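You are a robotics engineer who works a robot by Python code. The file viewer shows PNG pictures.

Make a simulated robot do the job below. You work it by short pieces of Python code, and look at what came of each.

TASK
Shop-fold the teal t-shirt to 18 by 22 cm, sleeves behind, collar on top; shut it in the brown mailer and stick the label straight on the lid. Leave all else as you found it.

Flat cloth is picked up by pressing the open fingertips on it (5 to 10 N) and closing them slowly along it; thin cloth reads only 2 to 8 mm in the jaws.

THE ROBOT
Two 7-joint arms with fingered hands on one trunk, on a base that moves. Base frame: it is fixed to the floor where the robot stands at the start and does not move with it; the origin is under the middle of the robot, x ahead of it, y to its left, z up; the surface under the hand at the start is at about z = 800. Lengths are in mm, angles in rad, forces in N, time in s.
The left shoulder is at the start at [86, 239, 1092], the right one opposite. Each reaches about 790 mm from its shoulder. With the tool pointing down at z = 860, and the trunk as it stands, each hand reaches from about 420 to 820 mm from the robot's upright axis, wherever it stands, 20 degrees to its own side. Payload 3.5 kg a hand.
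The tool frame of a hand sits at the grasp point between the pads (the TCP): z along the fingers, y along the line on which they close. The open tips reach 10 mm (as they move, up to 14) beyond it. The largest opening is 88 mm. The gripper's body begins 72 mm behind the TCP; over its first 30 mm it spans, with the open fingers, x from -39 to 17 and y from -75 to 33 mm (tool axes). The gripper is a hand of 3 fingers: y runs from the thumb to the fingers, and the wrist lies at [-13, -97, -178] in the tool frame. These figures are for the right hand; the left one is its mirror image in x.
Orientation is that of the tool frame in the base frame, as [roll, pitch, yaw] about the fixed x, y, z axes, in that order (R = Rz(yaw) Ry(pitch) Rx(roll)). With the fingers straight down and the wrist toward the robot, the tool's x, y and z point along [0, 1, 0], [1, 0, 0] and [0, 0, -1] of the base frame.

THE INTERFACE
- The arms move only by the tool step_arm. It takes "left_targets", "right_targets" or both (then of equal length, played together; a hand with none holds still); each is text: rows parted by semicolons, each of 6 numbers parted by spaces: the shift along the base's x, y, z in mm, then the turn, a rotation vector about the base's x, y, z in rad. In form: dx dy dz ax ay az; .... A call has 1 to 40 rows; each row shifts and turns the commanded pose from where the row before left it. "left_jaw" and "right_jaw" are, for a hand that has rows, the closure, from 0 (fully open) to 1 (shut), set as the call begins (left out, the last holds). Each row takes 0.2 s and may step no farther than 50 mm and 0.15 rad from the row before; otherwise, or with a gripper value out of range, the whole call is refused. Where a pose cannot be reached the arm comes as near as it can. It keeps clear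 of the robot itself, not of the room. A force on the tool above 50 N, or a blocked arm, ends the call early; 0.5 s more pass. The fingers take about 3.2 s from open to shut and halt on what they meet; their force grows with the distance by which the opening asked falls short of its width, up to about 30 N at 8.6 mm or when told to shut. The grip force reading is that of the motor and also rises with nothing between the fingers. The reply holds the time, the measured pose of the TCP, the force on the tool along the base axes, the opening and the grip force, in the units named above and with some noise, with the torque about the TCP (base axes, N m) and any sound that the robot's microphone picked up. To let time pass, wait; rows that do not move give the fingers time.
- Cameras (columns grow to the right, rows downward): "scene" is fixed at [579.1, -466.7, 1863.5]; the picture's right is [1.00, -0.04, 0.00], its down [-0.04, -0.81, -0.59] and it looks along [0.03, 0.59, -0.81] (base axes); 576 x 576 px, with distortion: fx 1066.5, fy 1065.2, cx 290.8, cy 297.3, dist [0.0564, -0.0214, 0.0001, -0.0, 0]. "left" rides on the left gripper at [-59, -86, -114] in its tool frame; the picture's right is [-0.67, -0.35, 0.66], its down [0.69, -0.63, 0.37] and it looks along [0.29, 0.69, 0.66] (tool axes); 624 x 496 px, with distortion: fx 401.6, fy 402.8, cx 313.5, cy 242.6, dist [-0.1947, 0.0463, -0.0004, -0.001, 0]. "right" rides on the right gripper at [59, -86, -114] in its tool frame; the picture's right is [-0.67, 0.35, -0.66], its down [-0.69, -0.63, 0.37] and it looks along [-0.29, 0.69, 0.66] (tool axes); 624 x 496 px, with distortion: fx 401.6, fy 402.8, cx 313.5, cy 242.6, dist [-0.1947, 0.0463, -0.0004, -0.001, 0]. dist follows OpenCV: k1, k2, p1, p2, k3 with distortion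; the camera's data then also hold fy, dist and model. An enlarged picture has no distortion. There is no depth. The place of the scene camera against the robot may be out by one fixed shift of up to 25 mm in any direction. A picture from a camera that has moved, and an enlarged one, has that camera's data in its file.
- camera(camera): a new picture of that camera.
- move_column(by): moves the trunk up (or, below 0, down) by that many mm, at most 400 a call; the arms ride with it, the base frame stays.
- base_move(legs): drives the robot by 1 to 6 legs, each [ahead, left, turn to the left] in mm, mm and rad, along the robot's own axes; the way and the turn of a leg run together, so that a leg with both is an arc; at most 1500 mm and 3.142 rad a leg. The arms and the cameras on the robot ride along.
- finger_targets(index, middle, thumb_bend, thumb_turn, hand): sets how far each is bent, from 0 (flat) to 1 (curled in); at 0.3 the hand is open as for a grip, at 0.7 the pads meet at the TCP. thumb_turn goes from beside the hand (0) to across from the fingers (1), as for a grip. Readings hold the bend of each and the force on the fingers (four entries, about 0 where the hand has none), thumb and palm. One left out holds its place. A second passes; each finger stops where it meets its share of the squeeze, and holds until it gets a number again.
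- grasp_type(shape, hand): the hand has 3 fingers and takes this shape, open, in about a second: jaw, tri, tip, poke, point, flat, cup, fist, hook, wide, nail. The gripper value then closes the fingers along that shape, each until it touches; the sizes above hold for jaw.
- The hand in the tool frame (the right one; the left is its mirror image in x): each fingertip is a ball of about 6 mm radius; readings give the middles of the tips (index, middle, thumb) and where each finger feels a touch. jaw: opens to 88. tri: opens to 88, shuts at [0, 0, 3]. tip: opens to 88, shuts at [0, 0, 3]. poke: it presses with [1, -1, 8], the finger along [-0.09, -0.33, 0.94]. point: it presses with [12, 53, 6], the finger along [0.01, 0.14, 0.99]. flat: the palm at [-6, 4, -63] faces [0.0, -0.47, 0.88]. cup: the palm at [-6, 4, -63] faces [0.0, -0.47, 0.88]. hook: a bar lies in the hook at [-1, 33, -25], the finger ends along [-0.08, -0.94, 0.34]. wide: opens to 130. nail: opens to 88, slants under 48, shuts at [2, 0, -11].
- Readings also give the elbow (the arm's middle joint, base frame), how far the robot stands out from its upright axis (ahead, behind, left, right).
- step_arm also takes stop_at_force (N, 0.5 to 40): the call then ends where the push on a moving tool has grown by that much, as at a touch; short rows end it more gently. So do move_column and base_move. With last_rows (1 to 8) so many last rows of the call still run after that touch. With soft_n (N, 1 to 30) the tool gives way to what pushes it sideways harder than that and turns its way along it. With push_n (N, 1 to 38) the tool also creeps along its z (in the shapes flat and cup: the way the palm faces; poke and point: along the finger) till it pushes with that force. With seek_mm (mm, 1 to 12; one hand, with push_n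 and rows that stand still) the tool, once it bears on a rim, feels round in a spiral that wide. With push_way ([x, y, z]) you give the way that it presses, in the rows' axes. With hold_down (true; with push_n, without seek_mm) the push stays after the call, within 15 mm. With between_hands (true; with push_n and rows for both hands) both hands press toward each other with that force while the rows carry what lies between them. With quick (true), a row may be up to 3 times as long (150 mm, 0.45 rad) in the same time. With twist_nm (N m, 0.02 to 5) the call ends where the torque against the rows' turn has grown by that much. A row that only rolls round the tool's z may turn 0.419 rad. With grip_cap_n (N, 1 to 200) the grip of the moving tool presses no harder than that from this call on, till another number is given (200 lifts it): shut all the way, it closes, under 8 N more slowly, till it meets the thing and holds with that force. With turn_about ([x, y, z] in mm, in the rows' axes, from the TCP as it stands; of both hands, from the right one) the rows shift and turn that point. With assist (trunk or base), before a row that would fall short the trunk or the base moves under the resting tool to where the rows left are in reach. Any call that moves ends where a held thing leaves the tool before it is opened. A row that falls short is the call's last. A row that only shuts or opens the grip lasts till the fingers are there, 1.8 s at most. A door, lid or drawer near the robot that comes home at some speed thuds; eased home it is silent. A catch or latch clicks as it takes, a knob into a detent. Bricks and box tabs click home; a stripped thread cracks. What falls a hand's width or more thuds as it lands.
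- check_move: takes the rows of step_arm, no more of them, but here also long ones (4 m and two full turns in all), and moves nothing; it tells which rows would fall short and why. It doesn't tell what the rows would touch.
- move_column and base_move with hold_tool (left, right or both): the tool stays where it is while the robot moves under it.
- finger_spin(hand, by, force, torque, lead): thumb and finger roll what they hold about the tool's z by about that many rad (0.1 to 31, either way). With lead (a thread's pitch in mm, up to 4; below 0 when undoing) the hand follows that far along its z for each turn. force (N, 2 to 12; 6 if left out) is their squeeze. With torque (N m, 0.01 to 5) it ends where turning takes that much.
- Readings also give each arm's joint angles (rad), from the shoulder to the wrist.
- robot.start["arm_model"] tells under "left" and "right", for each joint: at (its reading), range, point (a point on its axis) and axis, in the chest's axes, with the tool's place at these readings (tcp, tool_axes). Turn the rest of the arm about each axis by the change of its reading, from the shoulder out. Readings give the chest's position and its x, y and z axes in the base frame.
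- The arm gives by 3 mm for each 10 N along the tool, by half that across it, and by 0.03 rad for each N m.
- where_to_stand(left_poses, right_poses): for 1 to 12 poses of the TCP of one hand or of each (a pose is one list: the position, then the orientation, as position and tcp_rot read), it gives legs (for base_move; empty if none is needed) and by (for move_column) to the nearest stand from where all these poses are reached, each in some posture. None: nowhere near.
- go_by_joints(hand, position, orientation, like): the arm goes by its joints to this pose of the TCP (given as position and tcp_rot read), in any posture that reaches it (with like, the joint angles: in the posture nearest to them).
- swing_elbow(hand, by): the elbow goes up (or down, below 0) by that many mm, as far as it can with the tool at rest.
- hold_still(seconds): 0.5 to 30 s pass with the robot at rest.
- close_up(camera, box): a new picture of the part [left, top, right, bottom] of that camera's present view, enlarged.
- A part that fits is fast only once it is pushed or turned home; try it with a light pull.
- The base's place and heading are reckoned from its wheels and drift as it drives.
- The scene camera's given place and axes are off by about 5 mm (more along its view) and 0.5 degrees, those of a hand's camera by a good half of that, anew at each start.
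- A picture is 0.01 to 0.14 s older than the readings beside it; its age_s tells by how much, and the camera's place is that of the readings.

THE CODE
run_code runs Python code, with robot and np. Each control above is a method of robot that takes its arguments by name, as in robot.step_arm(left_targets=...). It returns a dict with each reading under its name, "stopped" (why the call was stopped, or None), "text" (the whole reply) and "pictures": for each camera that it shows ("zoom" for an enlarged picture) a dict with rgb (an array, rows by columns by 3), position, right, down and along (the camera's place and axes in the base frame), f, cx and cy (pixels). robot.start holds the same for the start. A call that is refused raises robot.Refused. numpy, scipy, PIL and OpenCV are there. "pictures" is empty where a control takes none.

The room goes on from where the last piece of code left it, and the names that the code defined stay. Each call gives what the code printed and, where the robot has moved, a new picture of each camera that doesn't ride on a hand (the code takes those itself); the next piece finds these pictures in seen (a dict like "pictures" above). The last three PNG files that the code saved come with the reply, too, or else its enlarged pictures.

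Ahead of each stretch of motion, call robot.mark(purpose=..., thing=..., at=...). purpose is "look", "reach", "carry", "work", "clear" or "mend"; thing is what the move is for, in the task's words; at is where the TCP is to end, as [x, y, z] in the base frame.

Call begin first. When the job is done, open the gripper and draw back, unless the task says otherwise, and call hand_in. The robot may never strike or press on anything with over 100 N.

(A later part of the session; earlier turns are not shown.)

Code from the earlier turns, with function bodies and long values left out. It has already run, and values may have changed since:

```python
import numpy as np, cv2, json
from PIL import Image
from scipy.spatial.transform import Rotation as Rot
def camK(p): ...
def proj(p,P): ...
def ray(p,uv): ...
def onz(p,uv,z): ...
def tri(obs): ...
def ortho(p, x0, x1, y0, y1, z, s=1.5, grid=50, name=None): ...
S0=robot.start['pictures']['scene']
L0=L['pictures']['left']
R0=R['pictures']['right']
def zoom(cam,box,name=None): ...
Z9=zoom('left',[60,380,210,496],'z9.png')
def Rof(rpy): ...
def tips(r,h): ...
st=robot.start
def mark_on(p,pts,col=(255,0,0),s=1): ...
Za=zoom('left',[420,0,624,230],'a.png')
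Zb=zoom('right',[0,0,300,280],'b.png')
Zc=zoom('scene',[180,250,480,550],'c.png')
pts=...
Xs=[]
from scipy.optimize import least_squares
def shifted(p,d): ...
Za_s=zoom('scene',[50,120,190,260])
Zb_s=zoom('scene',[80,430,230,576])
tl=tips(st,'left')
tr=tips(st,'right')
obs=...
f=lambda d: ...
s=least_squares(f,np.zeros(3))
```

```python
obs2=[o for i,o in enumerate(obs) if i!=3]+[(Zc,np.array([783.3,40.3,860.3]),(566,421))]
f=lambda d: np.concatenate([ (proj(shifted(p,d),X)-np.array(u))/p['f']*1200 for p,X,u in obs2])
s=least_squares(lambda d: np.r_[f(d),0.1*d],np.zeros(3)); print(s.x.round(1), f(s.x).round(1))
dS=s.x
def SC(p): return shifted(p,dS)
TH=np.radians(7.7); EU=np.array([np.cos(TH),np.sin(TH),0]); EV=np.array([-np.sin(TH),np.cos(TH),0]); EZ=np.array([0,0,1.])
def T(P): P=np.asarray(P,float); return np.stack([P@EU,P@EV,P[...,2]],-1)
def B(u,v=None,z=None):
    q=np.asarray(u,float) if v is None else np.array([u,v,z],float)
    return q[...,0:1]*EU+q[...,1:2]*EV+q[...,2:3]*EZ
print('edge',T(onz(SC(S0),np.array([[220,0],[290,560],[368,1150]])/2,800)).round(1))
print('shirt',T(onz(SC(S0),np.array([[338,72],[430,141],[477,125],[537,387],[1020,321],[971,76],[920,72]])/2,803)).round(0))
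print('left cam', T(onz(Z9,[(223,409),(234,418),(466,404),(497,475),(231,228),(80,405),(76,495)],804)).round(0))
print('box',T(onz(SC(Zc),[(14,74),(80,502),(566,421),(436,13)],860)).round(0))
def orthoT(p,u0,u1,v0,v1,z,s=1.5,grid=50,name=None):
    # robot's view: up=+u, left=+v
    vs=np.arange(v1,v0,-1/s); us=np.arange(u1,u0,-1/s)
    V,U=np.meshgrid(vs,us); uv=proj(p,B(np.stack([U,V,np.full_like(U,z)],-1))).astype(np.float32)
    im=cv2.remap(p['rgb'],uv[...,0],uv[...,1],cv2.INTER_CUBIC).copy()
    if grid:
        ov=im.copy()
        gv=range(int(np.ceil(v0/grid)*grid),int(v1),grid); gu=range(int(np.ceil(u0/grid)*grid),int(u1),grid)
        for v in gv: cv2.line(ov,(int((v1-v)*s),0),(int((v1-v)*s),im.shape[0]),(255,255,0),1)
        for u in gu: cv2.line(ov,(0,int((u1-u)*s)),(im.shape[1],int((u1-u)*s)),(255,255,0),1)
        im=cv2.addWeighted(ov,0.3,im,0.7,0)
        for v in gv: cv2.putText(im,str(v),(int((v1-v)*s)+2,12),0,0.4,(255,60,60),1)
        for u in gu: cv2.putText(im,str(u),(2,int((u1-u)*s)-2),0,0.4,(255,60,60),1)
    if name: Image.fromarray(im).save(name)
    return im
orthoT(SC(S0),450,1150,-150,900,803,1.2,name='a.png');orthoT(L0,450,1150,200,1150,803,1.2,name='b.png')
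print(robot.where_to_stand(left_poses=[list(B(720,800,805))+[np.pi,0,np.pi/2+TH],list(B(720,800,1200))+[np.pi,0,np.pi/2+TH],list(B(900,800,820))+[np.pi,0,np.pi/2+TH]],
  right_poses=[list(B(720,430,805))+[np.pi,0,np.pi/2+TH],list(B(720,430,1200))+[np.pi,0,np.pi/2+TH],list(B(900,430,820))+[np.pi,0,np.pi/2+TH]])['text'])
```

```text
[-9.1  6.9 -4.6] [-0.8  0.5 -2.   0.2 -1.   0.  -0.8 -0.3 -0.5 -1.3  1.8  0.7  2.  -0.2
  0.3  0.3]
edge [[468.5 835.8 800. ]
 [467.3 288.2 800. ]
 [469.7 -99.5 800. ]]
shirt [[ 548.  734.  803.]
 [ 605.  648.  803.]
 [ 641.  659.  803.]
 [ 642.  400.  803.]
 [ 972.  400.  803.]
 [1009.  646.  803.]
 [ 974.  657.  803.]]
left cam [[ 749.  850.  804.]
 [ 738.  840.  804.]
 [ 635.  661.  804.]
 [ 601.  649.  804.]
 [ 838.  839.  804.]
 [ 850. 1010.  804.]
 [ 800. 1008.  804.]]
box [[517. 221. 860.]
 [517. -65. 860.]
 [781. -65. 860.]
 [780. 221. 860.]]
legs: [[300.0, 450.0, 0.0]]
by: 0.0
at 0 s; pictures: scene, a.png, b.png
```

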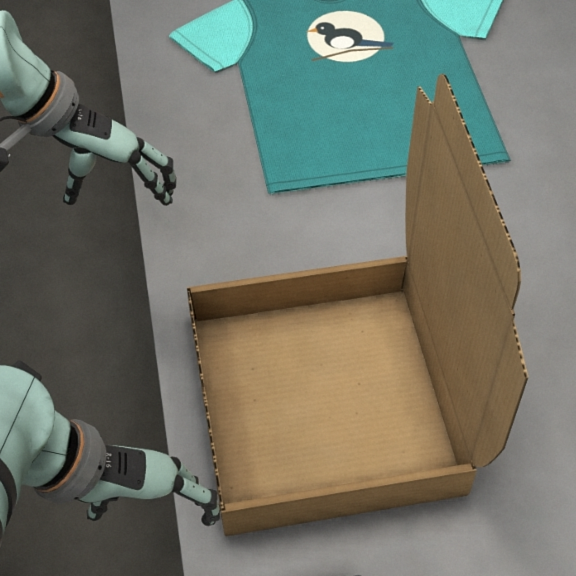

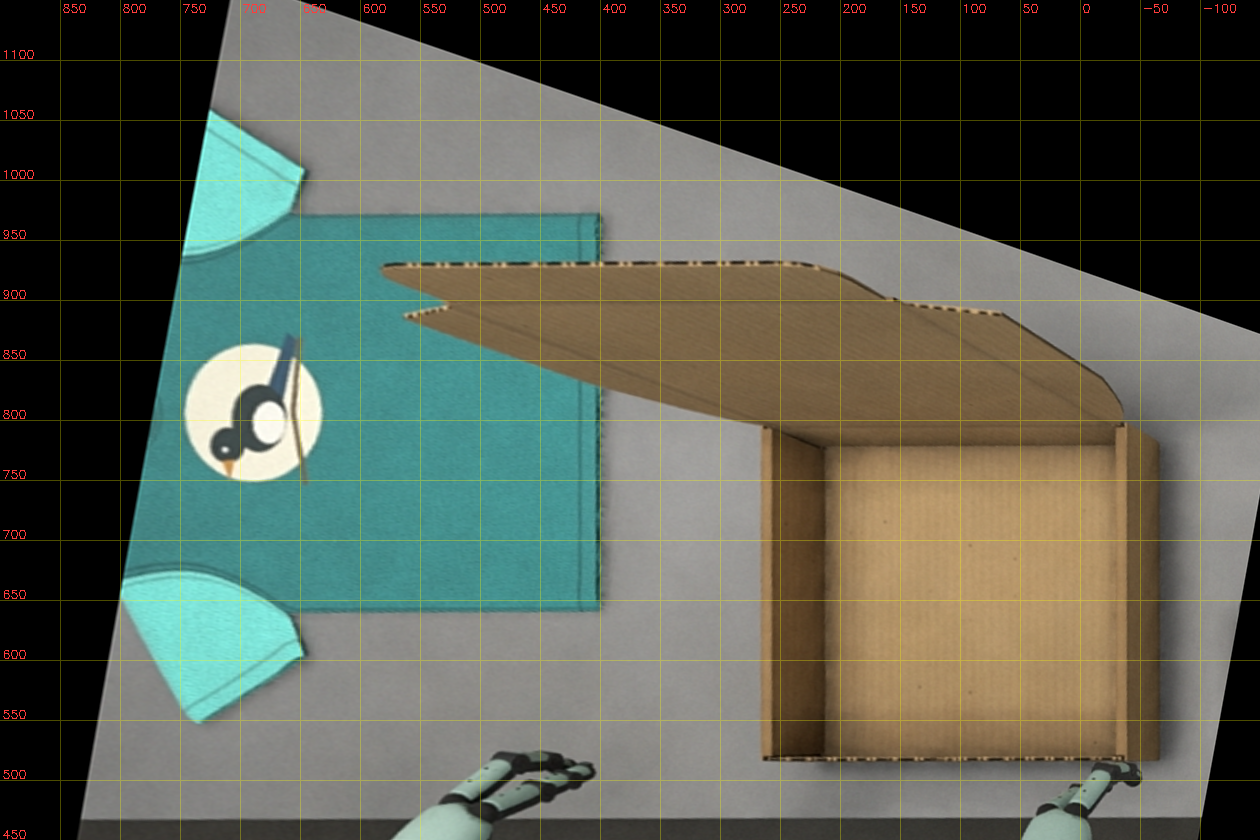

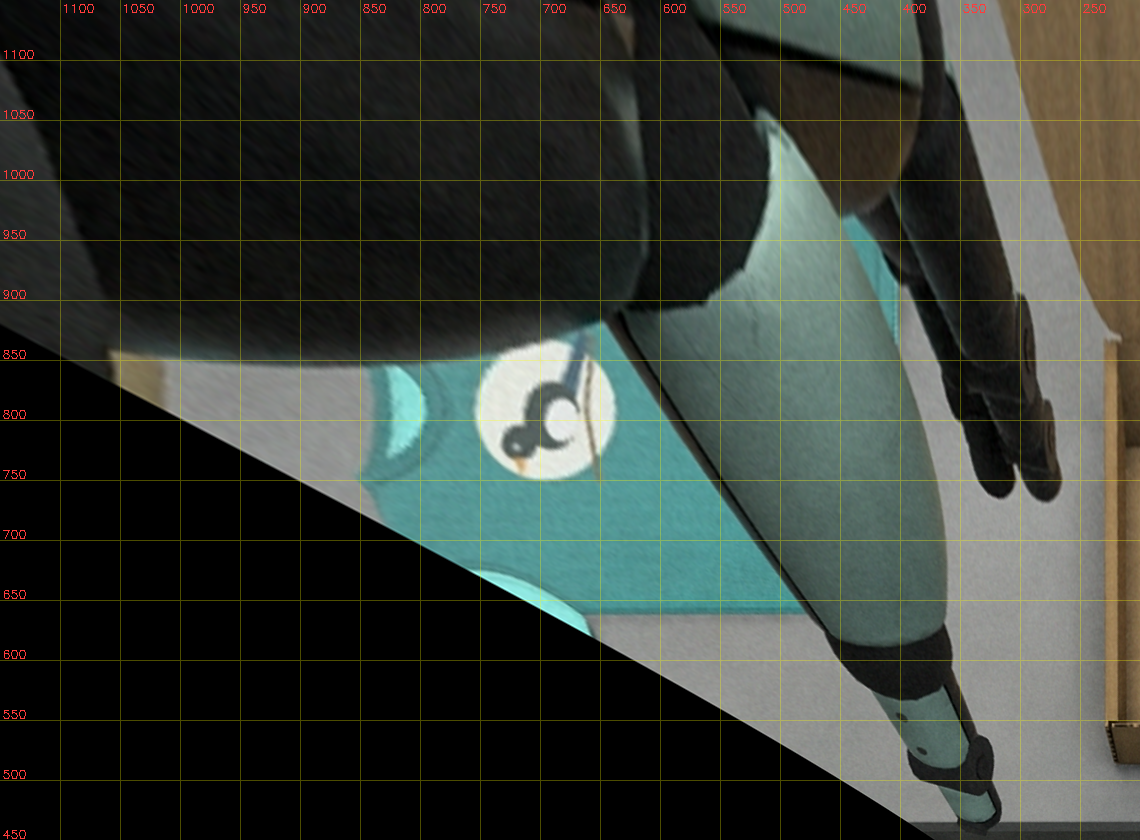

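```python
from scipy.spatial.transform import Slerp
from scipy.interpolate import PchipInterpolator
last=dict(robot.start)
def upd(r):
    global last
    if 'left_position' in r: last=r
    return r
def pose(h): return np.array(last[h+'_position'],float),Rot.from_euler('xyz',last[h+'_tcp_rot'])
RD=Rot.from_matrix(np.array([[0,1,0],[1,0,0],[0,0,-1.]]).T)
def ori(yaw=0,pitch=0,roll=0,th=None):
    # degrees, table axes: yaw about z; pitch>0 tilts the fingers ahead; roll>0 tilts them to the left
    th=TH if th is None else th
    return Rot.from_euler('z',th+np.radians(yaw))*Rot.from_euler('y',-np.radians(pitch))*Rot.from_euler('x',np.radians(roll))*RD
def rows_from(P,Rs):
    out=[]
    for i in range(1,len(P)):
        d=P[i]-P[i-1]; a=(Rs[i]*Rs[i-1].inv()).as_rotvec()
        out.append('%.2f %.2f %.2f %.4f %.4f %.4f'%(*d,*a))
    return '; '.join(out)
def plan(ways,step=30,astep=0.1,smooth=True,ease=True,n=None,start=None):
    # ways: {hand:[(pos,rot),...]} same count for both hands
    W={h:[(start[h] if start else pose(h))]+[(np.array(p,float),r) for p,r in w] for h,w in ways.items()}
    m=len(next(iter(W.values())))
    seg=[max(1e-3,max(max(np.linalg.norm(w[i+1][0]-w[i][0])/step,(w[i+1][1]*w[i][1].inv()).magnitude()/astep) for w in W.values())) for i in range(m-1)]
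    t=np.r_[0,np.cumsum(seg)]
    N=n or max(1,int(np.ceil(t[-1]+(2 if ease and t[-1]>2 else 0))))
    wgt=np.ones(N)
    if ease and N>=5: wgt[[0,-1]]=0.35; wgt[[1,-2]]=0.75
    s=np.r_[0,np.cumsum(wgt)]/wgt.sum()*t[-1]; s[-1]=t[-1]
    out={}
    for h,w in W.items():
        P=np.array([x[0] for x in w])
        Pi=PchipInterpolator(t,P)(s) if smooth and m>2 else np.stack([np.interp(s,t,P[:,k]) for k in range(3)],1)
        Ri=Slerp(t,Rot.concatenate([x[1] for x in w]))(np.clip(s,0,t[-1]))
        out[h]=(Pi,Ri)
    return out
def show(r,hs=('left','right')):
    print('t',r['clock'],'stopped',r['stopped'])
    for h in hs:
        Rm=Rot.from_euler('z',-TH)*Rot.from_euler('xyz',r[h+'_tcp_rot'])*RD.inv()
        y,p,ro=Rm.as_euler('ZYX',degrees=True)
        print(h,'uvz',T(r[h+'_position']).round(1),'ypr',np.round([y,-p,ro],1),'F',T(r[h+'_contact_force']).round(1),'w',r[h+'_grip_width'],'gf',r[h+'_grip_force'],'ff',r[h+'_finger forces'],'elbow',T(r[h+'_elbow']).round(0))
    for k in r:
        if 'sound' in k or 'heard' in k: print(k,r[k])
def go(ways,jaw=None,hold=0,pk={},**kw):
    pl=plan(ways,**pk); args={}
    for h,(P,Rs) in pl.items():
        args[h+'_targets']=rows_from(P,Rs)+'; 0 0 0 0 0 0'*hold
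        if jaw and h in jaw: args[h+'_jaw']=jaw[h]
    r=upd(robot.step_arm(**args,**kw)); show(r,tuple(ways)); return r
def chk(ways,pk={}):
    pl=plan(ways,**pk)
    r=robot.check_move(**{h+'_targets':rows_from(P,Rs) for h,(P,Rs) in pl.items()})
    print(r['text']); return r
for ub in (60,100,140):
    V=lambda u,v,z: np.array([u-ub,v-610,z],float); o=ori(th=0)
    path=[(716,860),(716,805),(700,1000),(610,1175),(790,985),(630,815)]
    print('ub',ub); chk({'left':[(V(u,790,z),o) for u,z in path],'right':[(V(u,430,z),o) for u,z in path]},pk=dict(step=60))
```

```text
ub 60
every row is in reach
left fingertips at the last pose, as now bent (base frame): [[618.0, 175.0, 815.0], [619.0, 189.0, 814.0], [519.0, 180.0, 816.0]]
right fingertips at the last pose, as now bent (base frame): [[618.0, -176.0, 815.0], [619.0, -190.0, 814.0], [519.0, -181.0, 816.0]]
ub 100
every row is in reach
left fingertips at the last pose, as now bent (base frame): [[578.0, 174.0, 815.0], [579.0, 188.0, 814.0], [479.0, 179.0, 816.0]]
right fingertips at the last pose, as now bent (base frame): [[578.0, -176.0, 814.0], [579.0, -190.0, 813.0], [479.0, -181.0, 815.0]]
ub 140
every row is in reach
left fingertips at the last pose, as now bent (base frame): [[538.0, 174.0, 815.0], [539.0, 188.0, 814.0], [439.0, 179.0, 816.0]]
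right fingertips at the last pose, as now bent (base frame): [[538.0, -176.0, 815.0], [539.0, -190.0, 814.0], [439.0, -181.0, 815.0]]
at 0 s; pictures: scene
```

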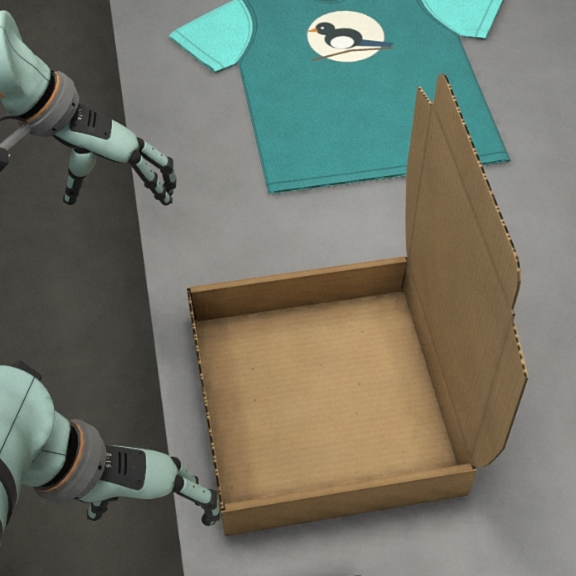

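```python
def leg_to(u,v,hd):
    x,y,h=last['robot x, y, heading']; d=B(u,v,0)[:2]-np.array([x,y]); dh=hd-h
    a=h+dh/2; k=np.sinc(dh/2/np.pi)
    return [float((d[0]*np.cos(a)+d[1]*np.sin(a))/k),float((-d[0]*np.sin(a)+d[1]*np.cos(a))/k),float(dh)]
lg=leg_to(100,600,TH); print(lg)
robot.mark(purpose='reach',thing='teal t-shirt',at=list(B(716,790,810)))
r=upd(robot.base_move(legs=[lg])); show(r); print(r['robot x, y, heading'],r['stands out'])
L1=robot.camera(camera='left')['pictures']['left']; R1=robot.camera(camera='right')['pictures']['right']
Image.fromarray(np.hstack([L1['rgb'],R1['rgb']])).save('c.png')
orthoT(L1,400,1200,200,1150,803,1.1,name='a.png');orthoT(R1,400,1200,-100,900,803,1.1,name='b.png')
```

```text
[59.505464494453214, 605.4168095430518, 0.13439035240356337]
t 3.5 stopped None
left uvz [ 531.7  891.9 1019.1] ypr [-0.9 -0.1  0.1] F [2.6 0.7 0.1] w 87.6 gf 0.0 ff [0.0, 0.1, 0.0, 0.0, 0.1, 0.0] elbow [ 252. 1129. 1177.]
right uvz [569.  551.  977.8] ypr [-1.  -0.2  0.1] F [0.3 2.  0.2] w 87.6 gf 0.0 ff [0.0, 0.0, 0.0, 0.1, 0.1, 0.1] elbow [ 427.  287. 1287.]
[21.8, 618.5, 0.119] [530.0, 240.0, 600.0, 380.0]
at 4 s; pictures: scene, c.png, a.png, b.png
```

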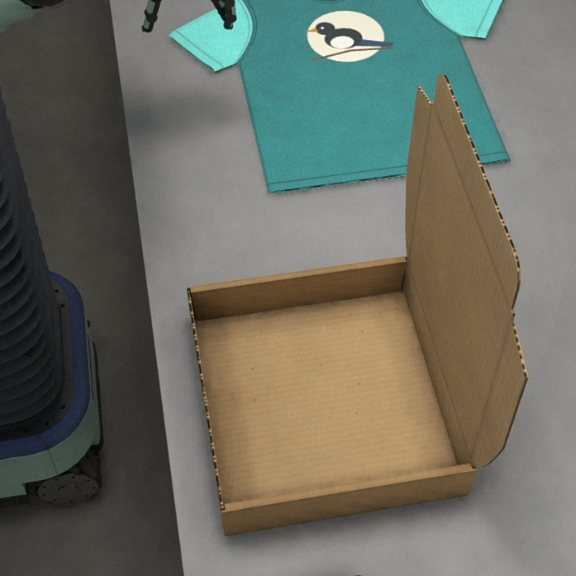

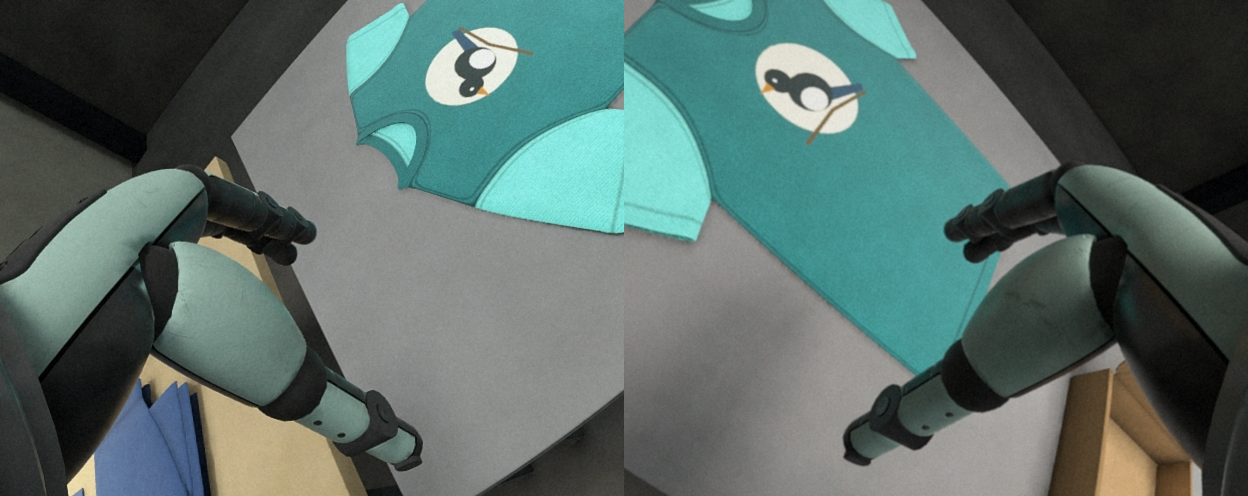

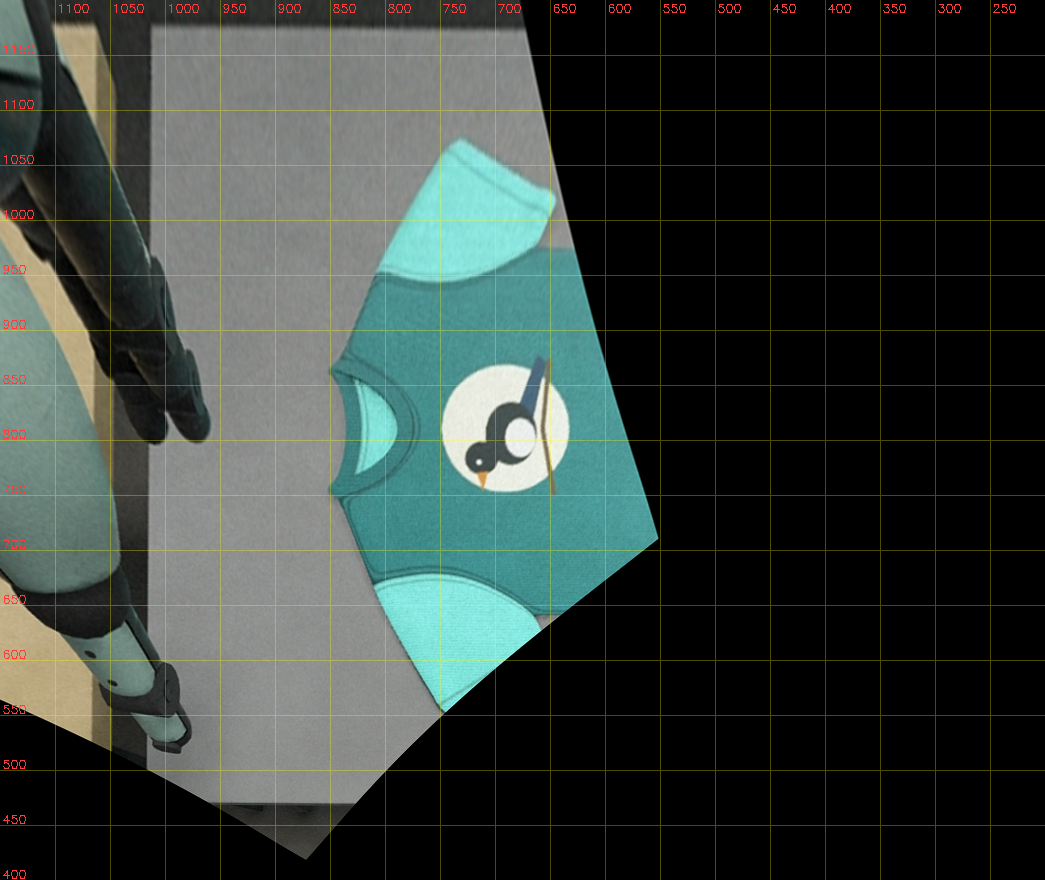

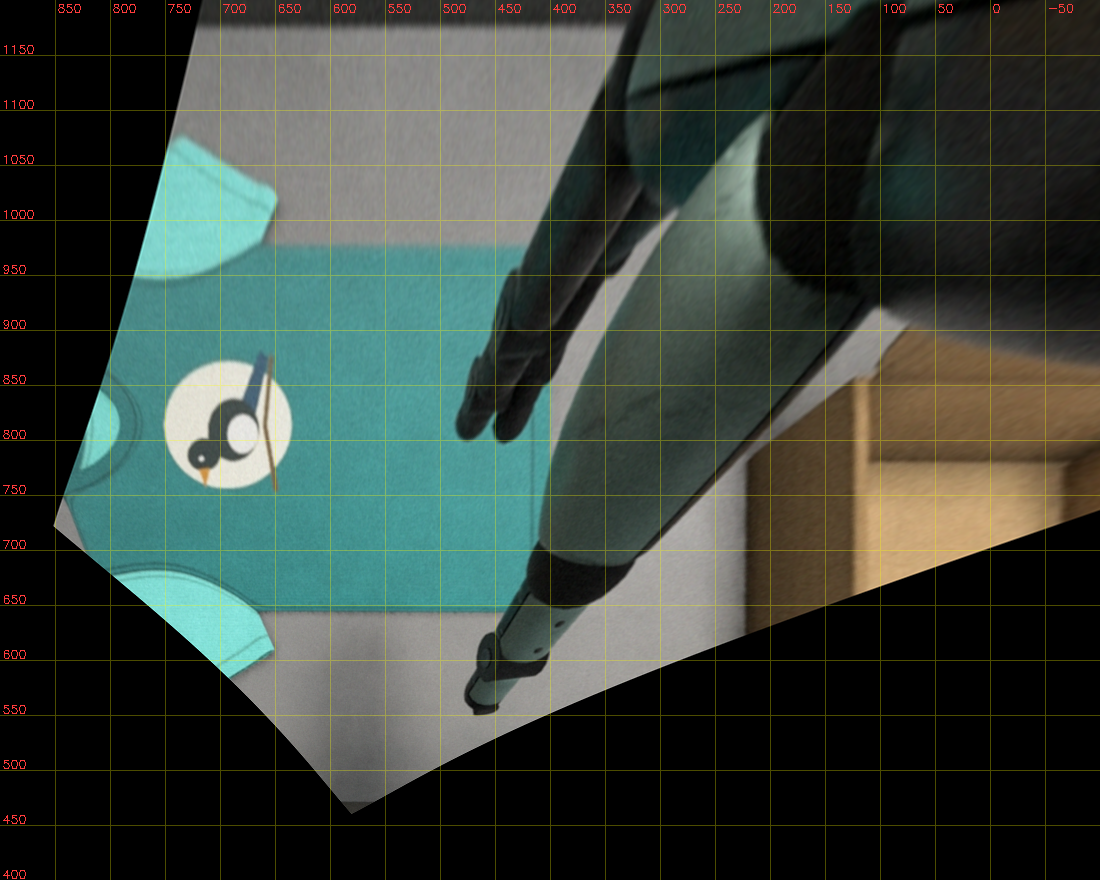

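```python
def still(hs,n,jaw=None,**kw):
    args={h+'_targets':'; '.join(['0 0 0 0 0 0']*n) for h in hs}
    if jaw is not None:
        for h in hs: args[h+'_jaw']=jaw
    r=upd(robot.step_arm(**args,**kw)); show(r,hs); return r
def cams(name='c.png',s=1):
    global Lc,Rc
    Lc=robot.camera(camera='left')['pictures']['left']; Rc=robot.camera(camera='right')['pictures']['right']
    im=np.hstack([Lc['rgb'],Rc['rgb']])
    Image.fromarray(im).save(name)
o=ori()
robot.mark(purpose='reach',thing='teal t-shirt',at=list(B(717,795,815)))
r=go({'left':[(B(700,803,885),o),(B(717,795,823),o)],'right':[(B(700,437,880),o),(B(717,426,823),o)]},jaw={'left':0.28,'right':0.28})
print(r['left_fingertips'],r['right_fingertips'])
r=still(('left','right'),7,push_n=7)
print(r['text'][:300])
cams()
```

```text
t 7.1 stopped None
left uvz [715.5 797.2 823.9] ypr [-0.   0.1 -0.2] F [ 0.8 -0.4  0.4] w 63.6 gf 0.0 ff [0.0, 0.0, 0.0, 0.1, 0.0, 0.0] elbow [ 416. 1015.  975.]
right uvz [715.8 427.8 824.5] ypr [ 0.1 -0.2 -0.2] F [0.2 1.4 1.6] w 64.4 gf 0.0 ff [0.1, 0.0, 0.0, 0.1, 0.0, 0.1] elbow [ 457.  234. 1163.]
[[-4.8, 36.8, 2.6], [9.1, 38.2, 3.6], [-0.4, -38.0, 2.6]] [[4.6, 38.3, 3.5], [-8.6, 37.2, 2.8], [-0.7, -37.7, 3.0]]
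t 9.0 stopped None
left uvz [715.7 796.9 812.4] ypr [-0.   0.1 -0.2] F [-0.2 -1.6  1.4] w 63.6 gf 0.1 ff [0.1, 0.1, 0.0, 0.1, 0.0, 0.0] elbow [ 414. 1014.  970.]
right uvz [716.3 427.2 815.1] ypr [ 0.1 -0.2 -0.2] F [-1.3  1.3  2.2] w 64.4 gf 0.0 ff [0.0, 0.1, 0.1, 0.0, 0.0, 0.0] elbow [ 460.  235. 1157.]
clock: 9.0
left_position: [602.5, 885.6, 812.4]
left_tcp_rot: [3.14, 0.003, 1.705]
left_contact_force: [0.0, -1.6, 1.4]
left_mean force: [0.43, -2.12, 1.41]
left_ft_torque: [0.21, -0.07, 0.29]
left_grip_width: 63.6
left_grip_force: 0.1
left_shape: jaw
left_bend: [0.41, 0.41, 0.41, 0.99]
left_finger
at 9 s; pictures: scene, c.png
```

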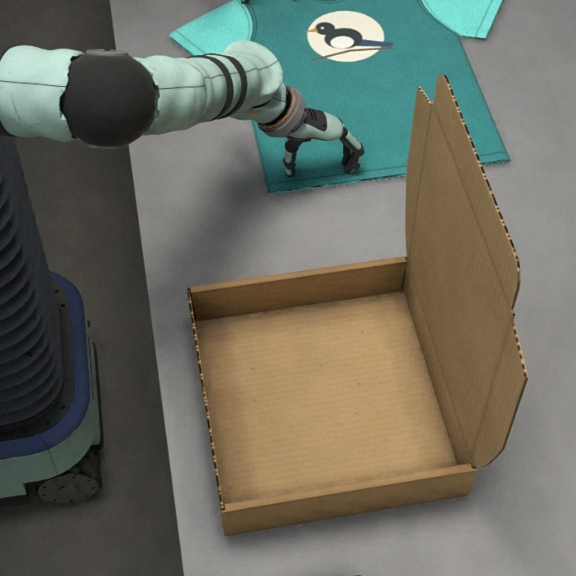

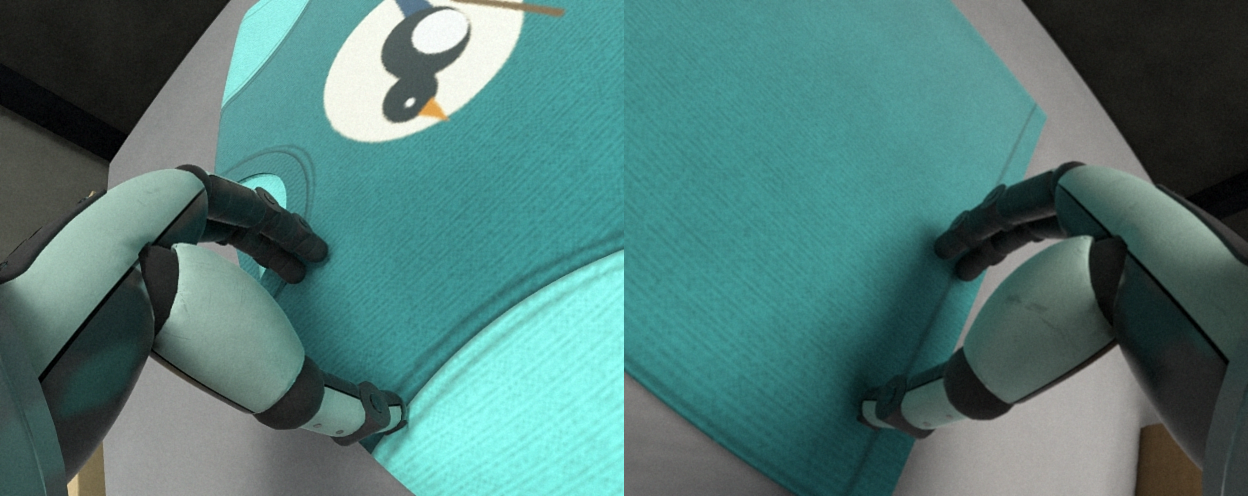

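```python
r=still(('left','right'),7,push_n=7)
print(r['left_fingertips'],r['right_fingertips']); print([k for k in r])
```

```text
t 10.9 stopped None
left uvz [715.7 796.8 811. ] ypr [-0.   0.4 -0.1] F [ 1.  -1.6  8.3] w 64.4 gf 0.0 ff [0.0, 0.1, 0.0, 0.1, 0.1, 0.1] elbow [ 413. 1013.  968.]
right uvz [715.7 427.5 810.6] ypr [ 0.1  0.3 -0.3] F [-0.9  0.2  6.9] w 61.6 gf 0.0 ff [0.1, 0.0, 0.0, 0.0, 0.0, 0.1] elbow [ 461.  236. 1153.]
[[-6.0, 37.5, 2.2], [9.1, 38.2, 3.6], [-0.4, -38.0, 2.6]] [[4.6, 38.3, 3.5], [-8.7, 38.1, 3.5], [-0.6, -38.0, 1.7]]
['stopped', 'text', 'clock', 'left_position', 'left_tcp_rot', 'left_contact_force', 'left_mean force', 'left_ft_torque', 'left_grip_width', 'left_grip_force', 'left_shape', 'left_bend', 'left_finger forces', 'left_fingertips', 'left_joint angles', 'left_elbow', 'right_position', 'right_tcp_rot', 'right_contact_force', 'right_mean force', 'right_ft_torque', 'right_grip_width', 'right_grip_force', 'right_shape', 'right_bend', 'right_finger forces', 'right_fingertips', 'right_joint angles', 'right_elbow', "left joints allow a turn about the tool's z of", "right joints allow a turn about the tool's z of", 'trunk travel left (down, up)', 'robot x, y, heading', 'stands out', 'chest position', 'chest axes', 'pictures']
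at 11 s; pictures: scene
```

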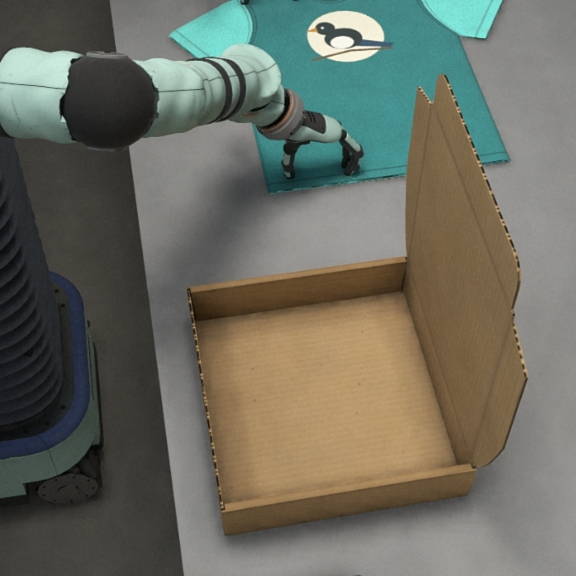

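```python
robot.mark(purpose='work',thing='teal t-shirt',at=list(B(717,795,811)))
r=still(('left','right'),14,jaw=1.0,push_n=7)
print(r['left_fingertips'],r['right_fingertips'])
cams(); zoom('scene',[240,80,400,220],'a.png')
```

```text
t 16.8 stopped None
left uvz [715.  795.8 811.7] ypr [-0.   0.2 -0.2] F [ 1.5 -3.3  7.1] w 0.0 gf 30.0 ff [0.0, 0.0, 0.1, 0.0, 0.0, 0.1] elbow [ 413. 1013.  968.]
right uvz [715.5 427.6 811.8] ypr [ 0.1 -0.  -0.1] F [-2.   2.3  6.7] w 0.0 gf 30.2 ff [0.1, 0.0, 0.0, 0.0, 0.0, 0.1] elbow [ 461.  235. 1154.]
[[-4.2, 2.5, 4.2], [10.1, 2.3, 4.5], [0.1, -12.7, 3.3]] [[5.0, 2.6, 3.3], [-9.1, 3.3, 3.3], [0.3, -13.0, 2.7]]
at 17 s; pictures: scene, c.png, a.png
```

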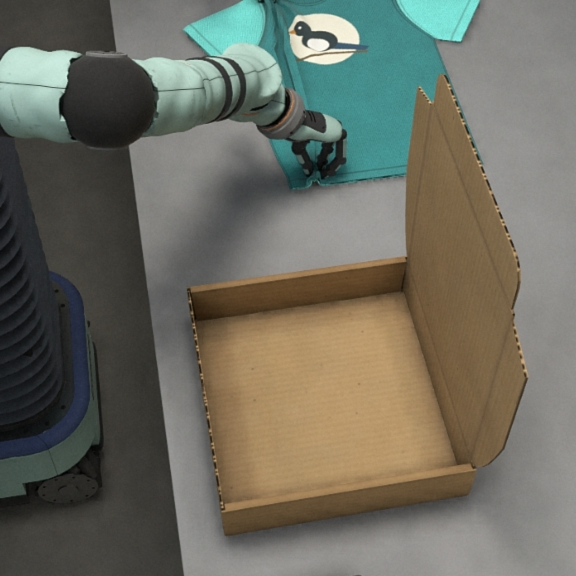

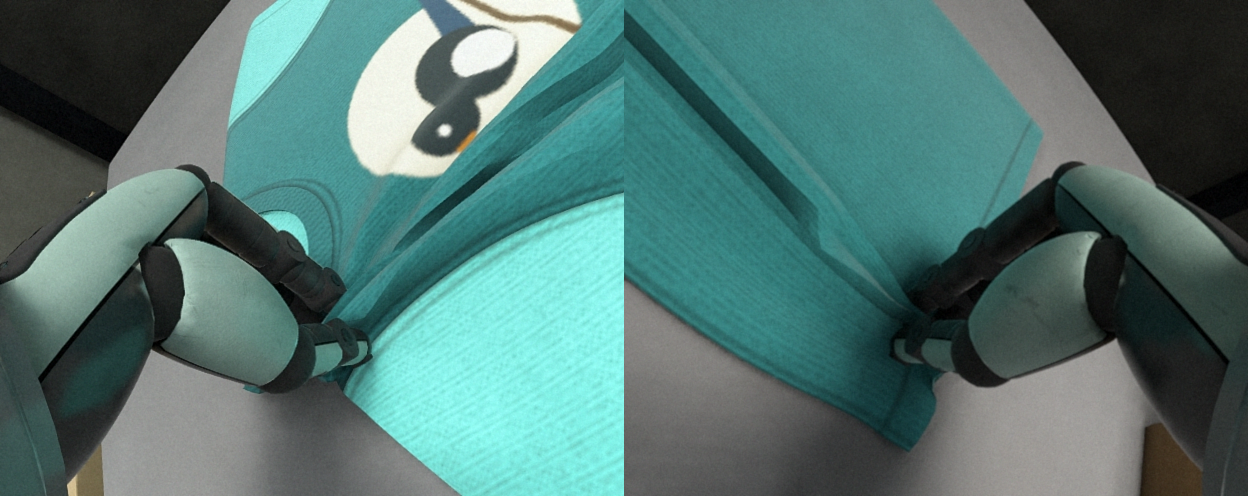

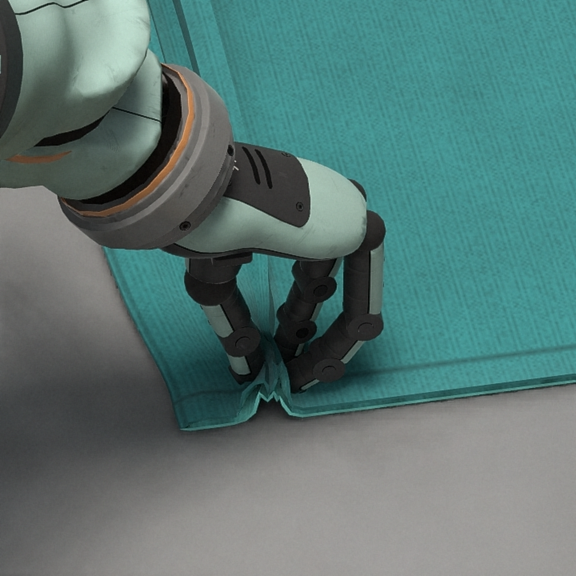

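```python
robot.mark(purpose='work',thing='teal t-shirt',at=list(B(640,796,1160)))
r=go({'left':[(B(715,796,850),o),(B(715,796,960),o)],'right':[(B(715,427,850),o),(B(715,427,960),o)]},pk=dict(step=20))
print(r['left_fingertips'],r['right_fingertips'])
cams(); zoom('scene',[170,0,470,260],'a.png')
```

```text
t 19.3 stopped None
left uvz [716.  796.8 957.1] ypr [-0.  -0.4  0. ] F [ 1.8 -1.5 -1.9] w 0.0 gf 29.7 ff [0.1, 0.0, 0.0, 0.1, 0.0, 0.0] elbow [ 441. 1017. 1045.]
right uvz [715.8 426.9 956.5] ypr [ 0.1 -0.1 -0.2] F [-0.1  1.6  0.2] w 0.0 gf 30.3 ff [0.0, 0.1, 0.0, 0.0, 0.0, 0.1] elbow [ 425.  221. 1235.]
[[-4.4, 2.9, 4.7], [10.1, 2.3, 4.5], [0.1, -12.7, 3.3]] [[5.0, 2.6, 3.3], [-9.1, 3.3, 3.3], [0.3, -13.0, 2.7]]
at 20 s; pictures: scene, c.png, a.png
```

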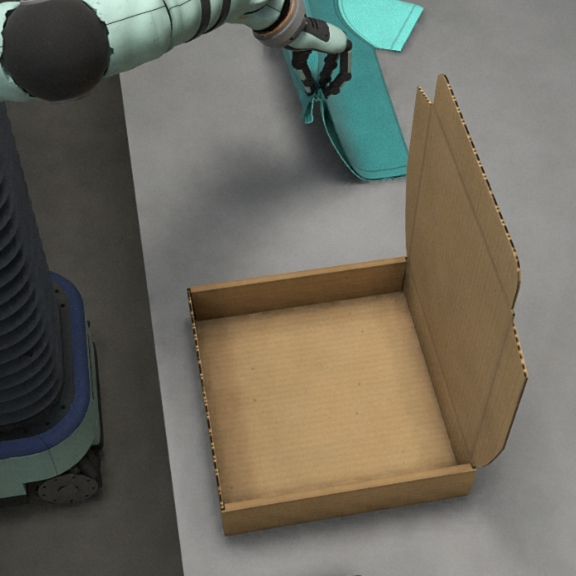

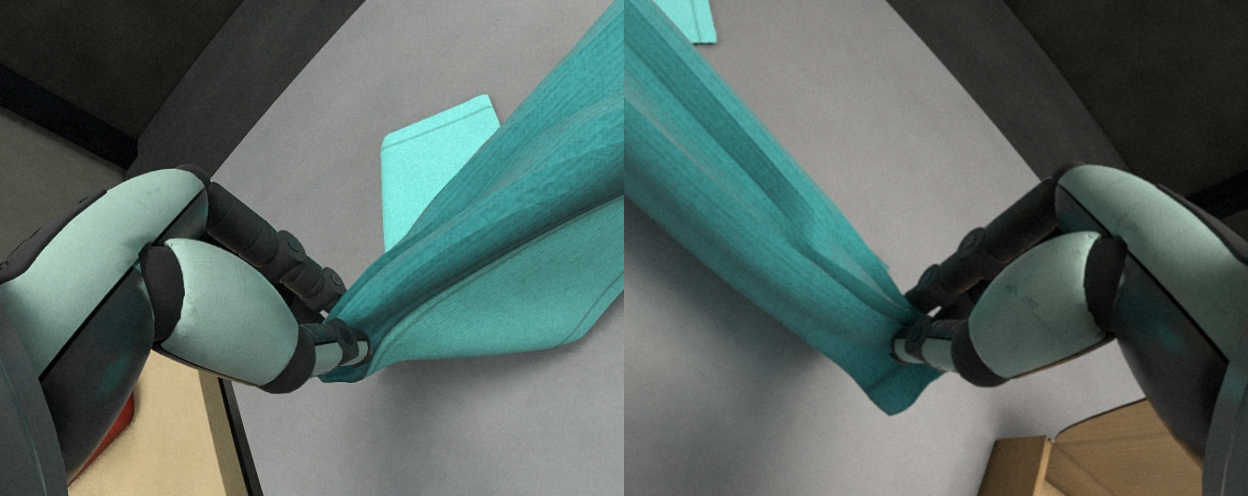

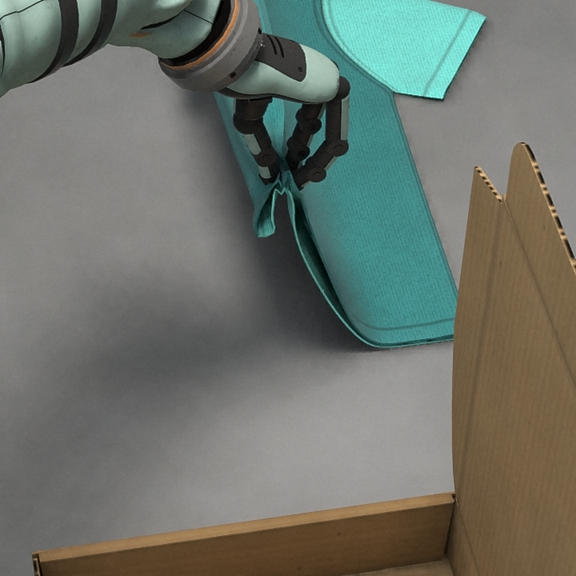

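```python
zoom('scene',[280,70,400,190],'a.png'); zoom('scene',[290,75,345,130],'b.png'); zoom('left',[280,150,624,420],'c.png')
```

```text
at 20 s; pictures: a.png, b.png, c.png
```

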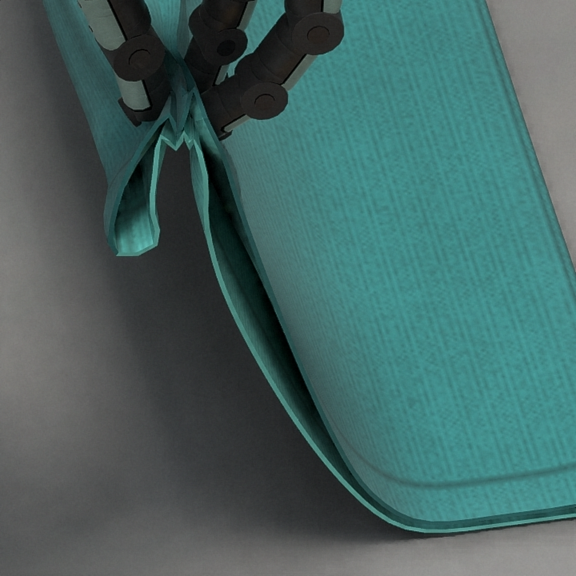

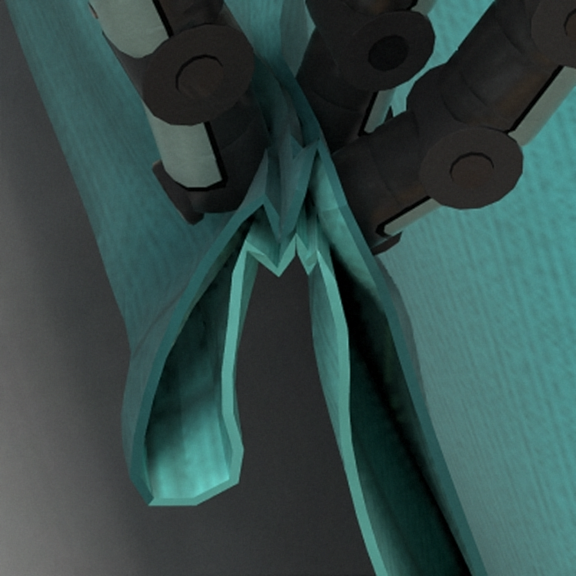

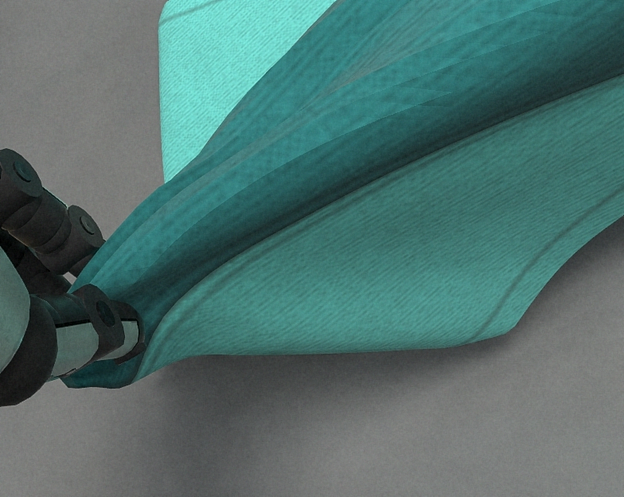

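```python
VL,VR=797,426
def both(path,o=o,**kw): return go({'left':[(B(u,VL,z),o) for u,z in path],'right':[(B(u,VR,z),o) for u,z in path]},**kw)
r=both([(690,1060),(600,1148)],pk=dict(step=20),hold=3)
cams(); zoom('scene',[110,0,410,260],'a.png')
```

```text
t 23.5 stopped None
left uvz [ 599.8  797.2 1148.3] ypr [-0.   0.1 -0.1] F [ 2.3 -2.7 -2.3] w 0.0 gf 30.8 ff [0.1, 0.1, 0.0, 0.1, 0.0, 0.1] elbow [ 409. 1046. 1190.]
right uvz [ 599.6  425.6 1148.7] ypr [-0.  -0.   0.3] F [ 1.3  1.3 -0.2] w 0.0 gf 30.1 ff [0.0, 0.0, 0.1, 0.0, 0.1, 0.0] elbow [ 324.  184. 1311.]
at 24 s; pictures: scene, c.png, a.png
```

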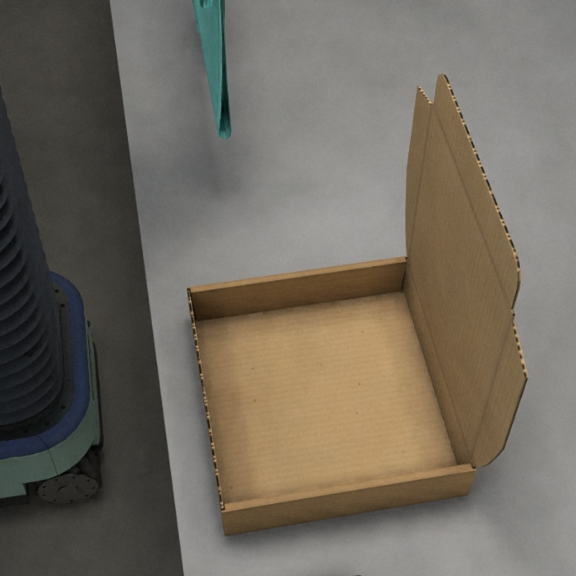

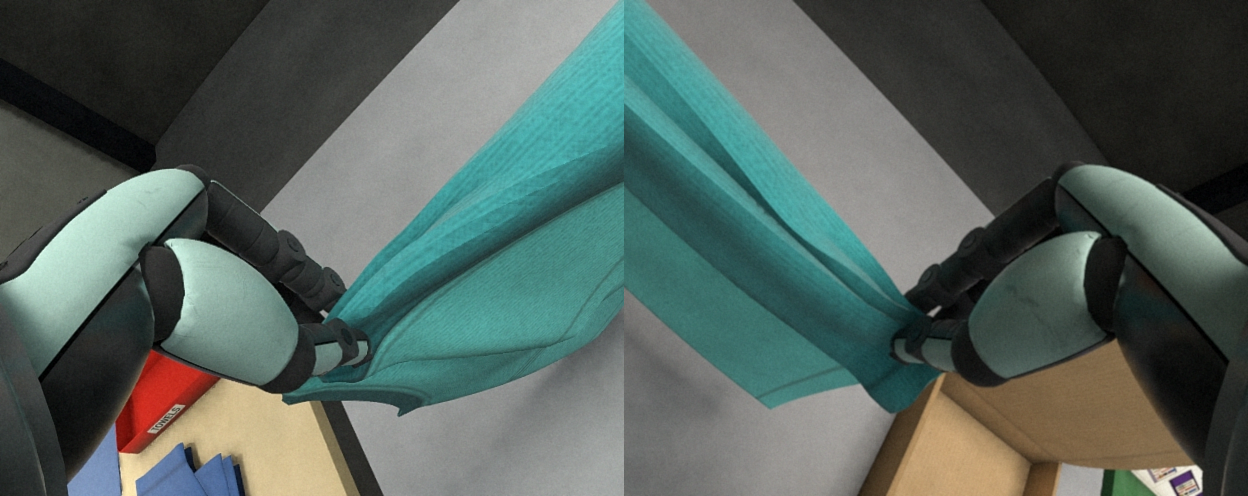

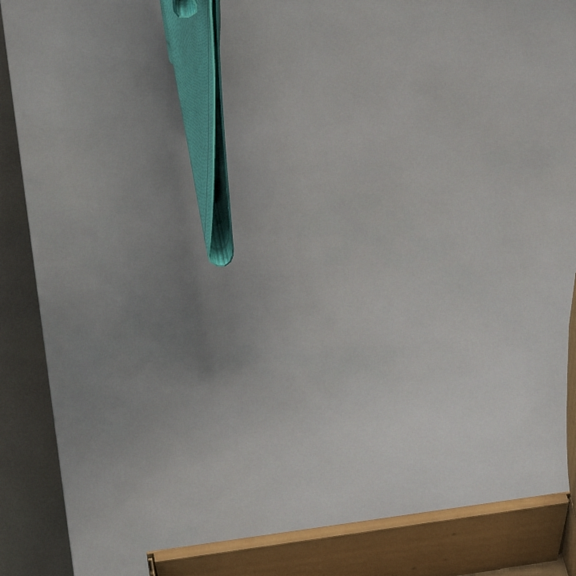

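```python
def onv(p,uv,v):
    c,d=ray(p,uv); t=(v-c@EV)/(d@EV); return T(c+d*t[:,None])
def onu(p,uv,u):
    c,d=ray(p,uv); t=(u-c@EU)/(d@EU); return T(c+d*t[:,None])
S=SC(robot.camera(camera='scene')['pictures']['scene'])
print(onv(S,[(224,137),(207,7)],403), tri([(S,(224,137)),(Rc,(772-624,407))]))
print(T(tri([(S,(224,137)),(Rc,(772-624,407))])[0]))
print(proj(Lc,B(np.array([[598,740,820],[598,650,880],[598,740,800.]]))), proj(S,B(np.array([[598,740,820],[598,650,880],[598,740,800.]]))))
Zl=zoom('left',[260,200,624,490],'a.png'); zoom('scene',[160,0,280,120],'b.png')
```

```text
[[ 588.74069146  403.          914.11744228]
 [ 580.54004767  403.         1112.02453649]] (array([533.2, 473. , 921. ]), [3.7, 3.7])
[591.76770779 397.2936194  921.        ]
[[578.27314285 355.98015134]
 [649.63142344 275.20333593]
 [580.75967521 358.74747128]] [[201.04415466  20.37213388]
 [206.51169083  27.63236432]
 [201.97227367  31.10550214]]
at 25 s; pictures: a.png, b.png
```

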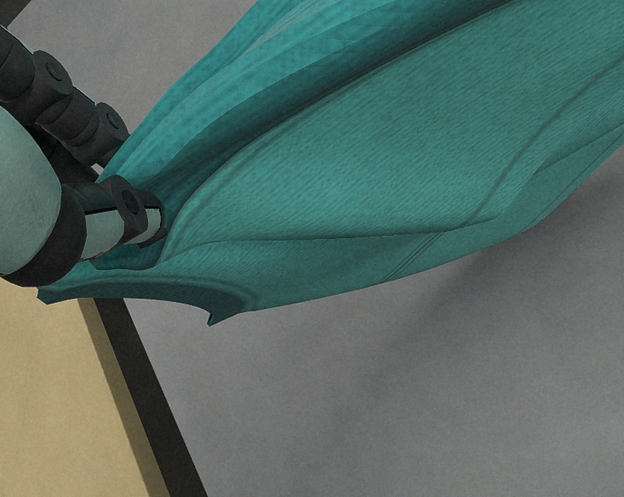

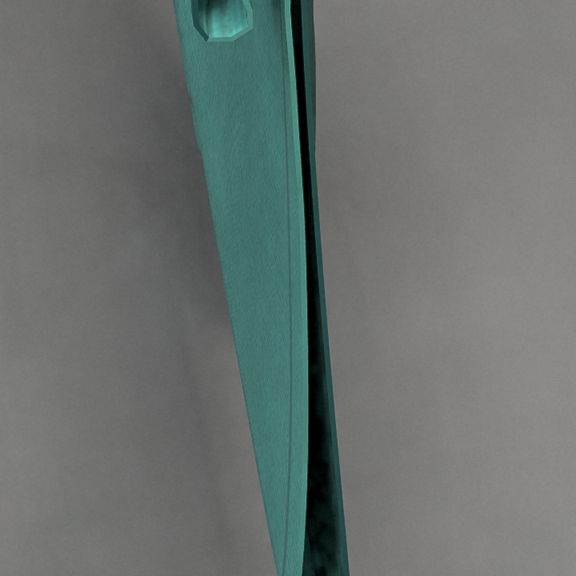

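```python
robot.mark(purpose='work',thing='teal t-shirt',at=list(B(812,797,960)))
r=both([(632,1126),(812,960)],pk=dict(step=18))
cams(); Zs=SC(zoom('scene',[200,0,440,240],'a.png'))
```

```text
t 28.9 stopped None
left uvz [812.4 797.1 959.2] ypr [-0.  -0.   0.3] F [-1.2 -1.6  0.4] w 0.0 gf 29.9 ff [0.0, 0.0, 0.0, 0.0, 0.1, 0.0] elbow [ 478.  955. 1056.]
right uvz [812.1 426.6 959.9] ypr [-0.   0.3 -0.3] F [1.  1.5 1.7] w 0.0 gf 29.6 ff [0.0, 0.0, 0.0, 0.0, 0.0, 0.0] elbow [ 466.  273. 1199.]
at 29 s; pictures: scene, c.png, a.png
```

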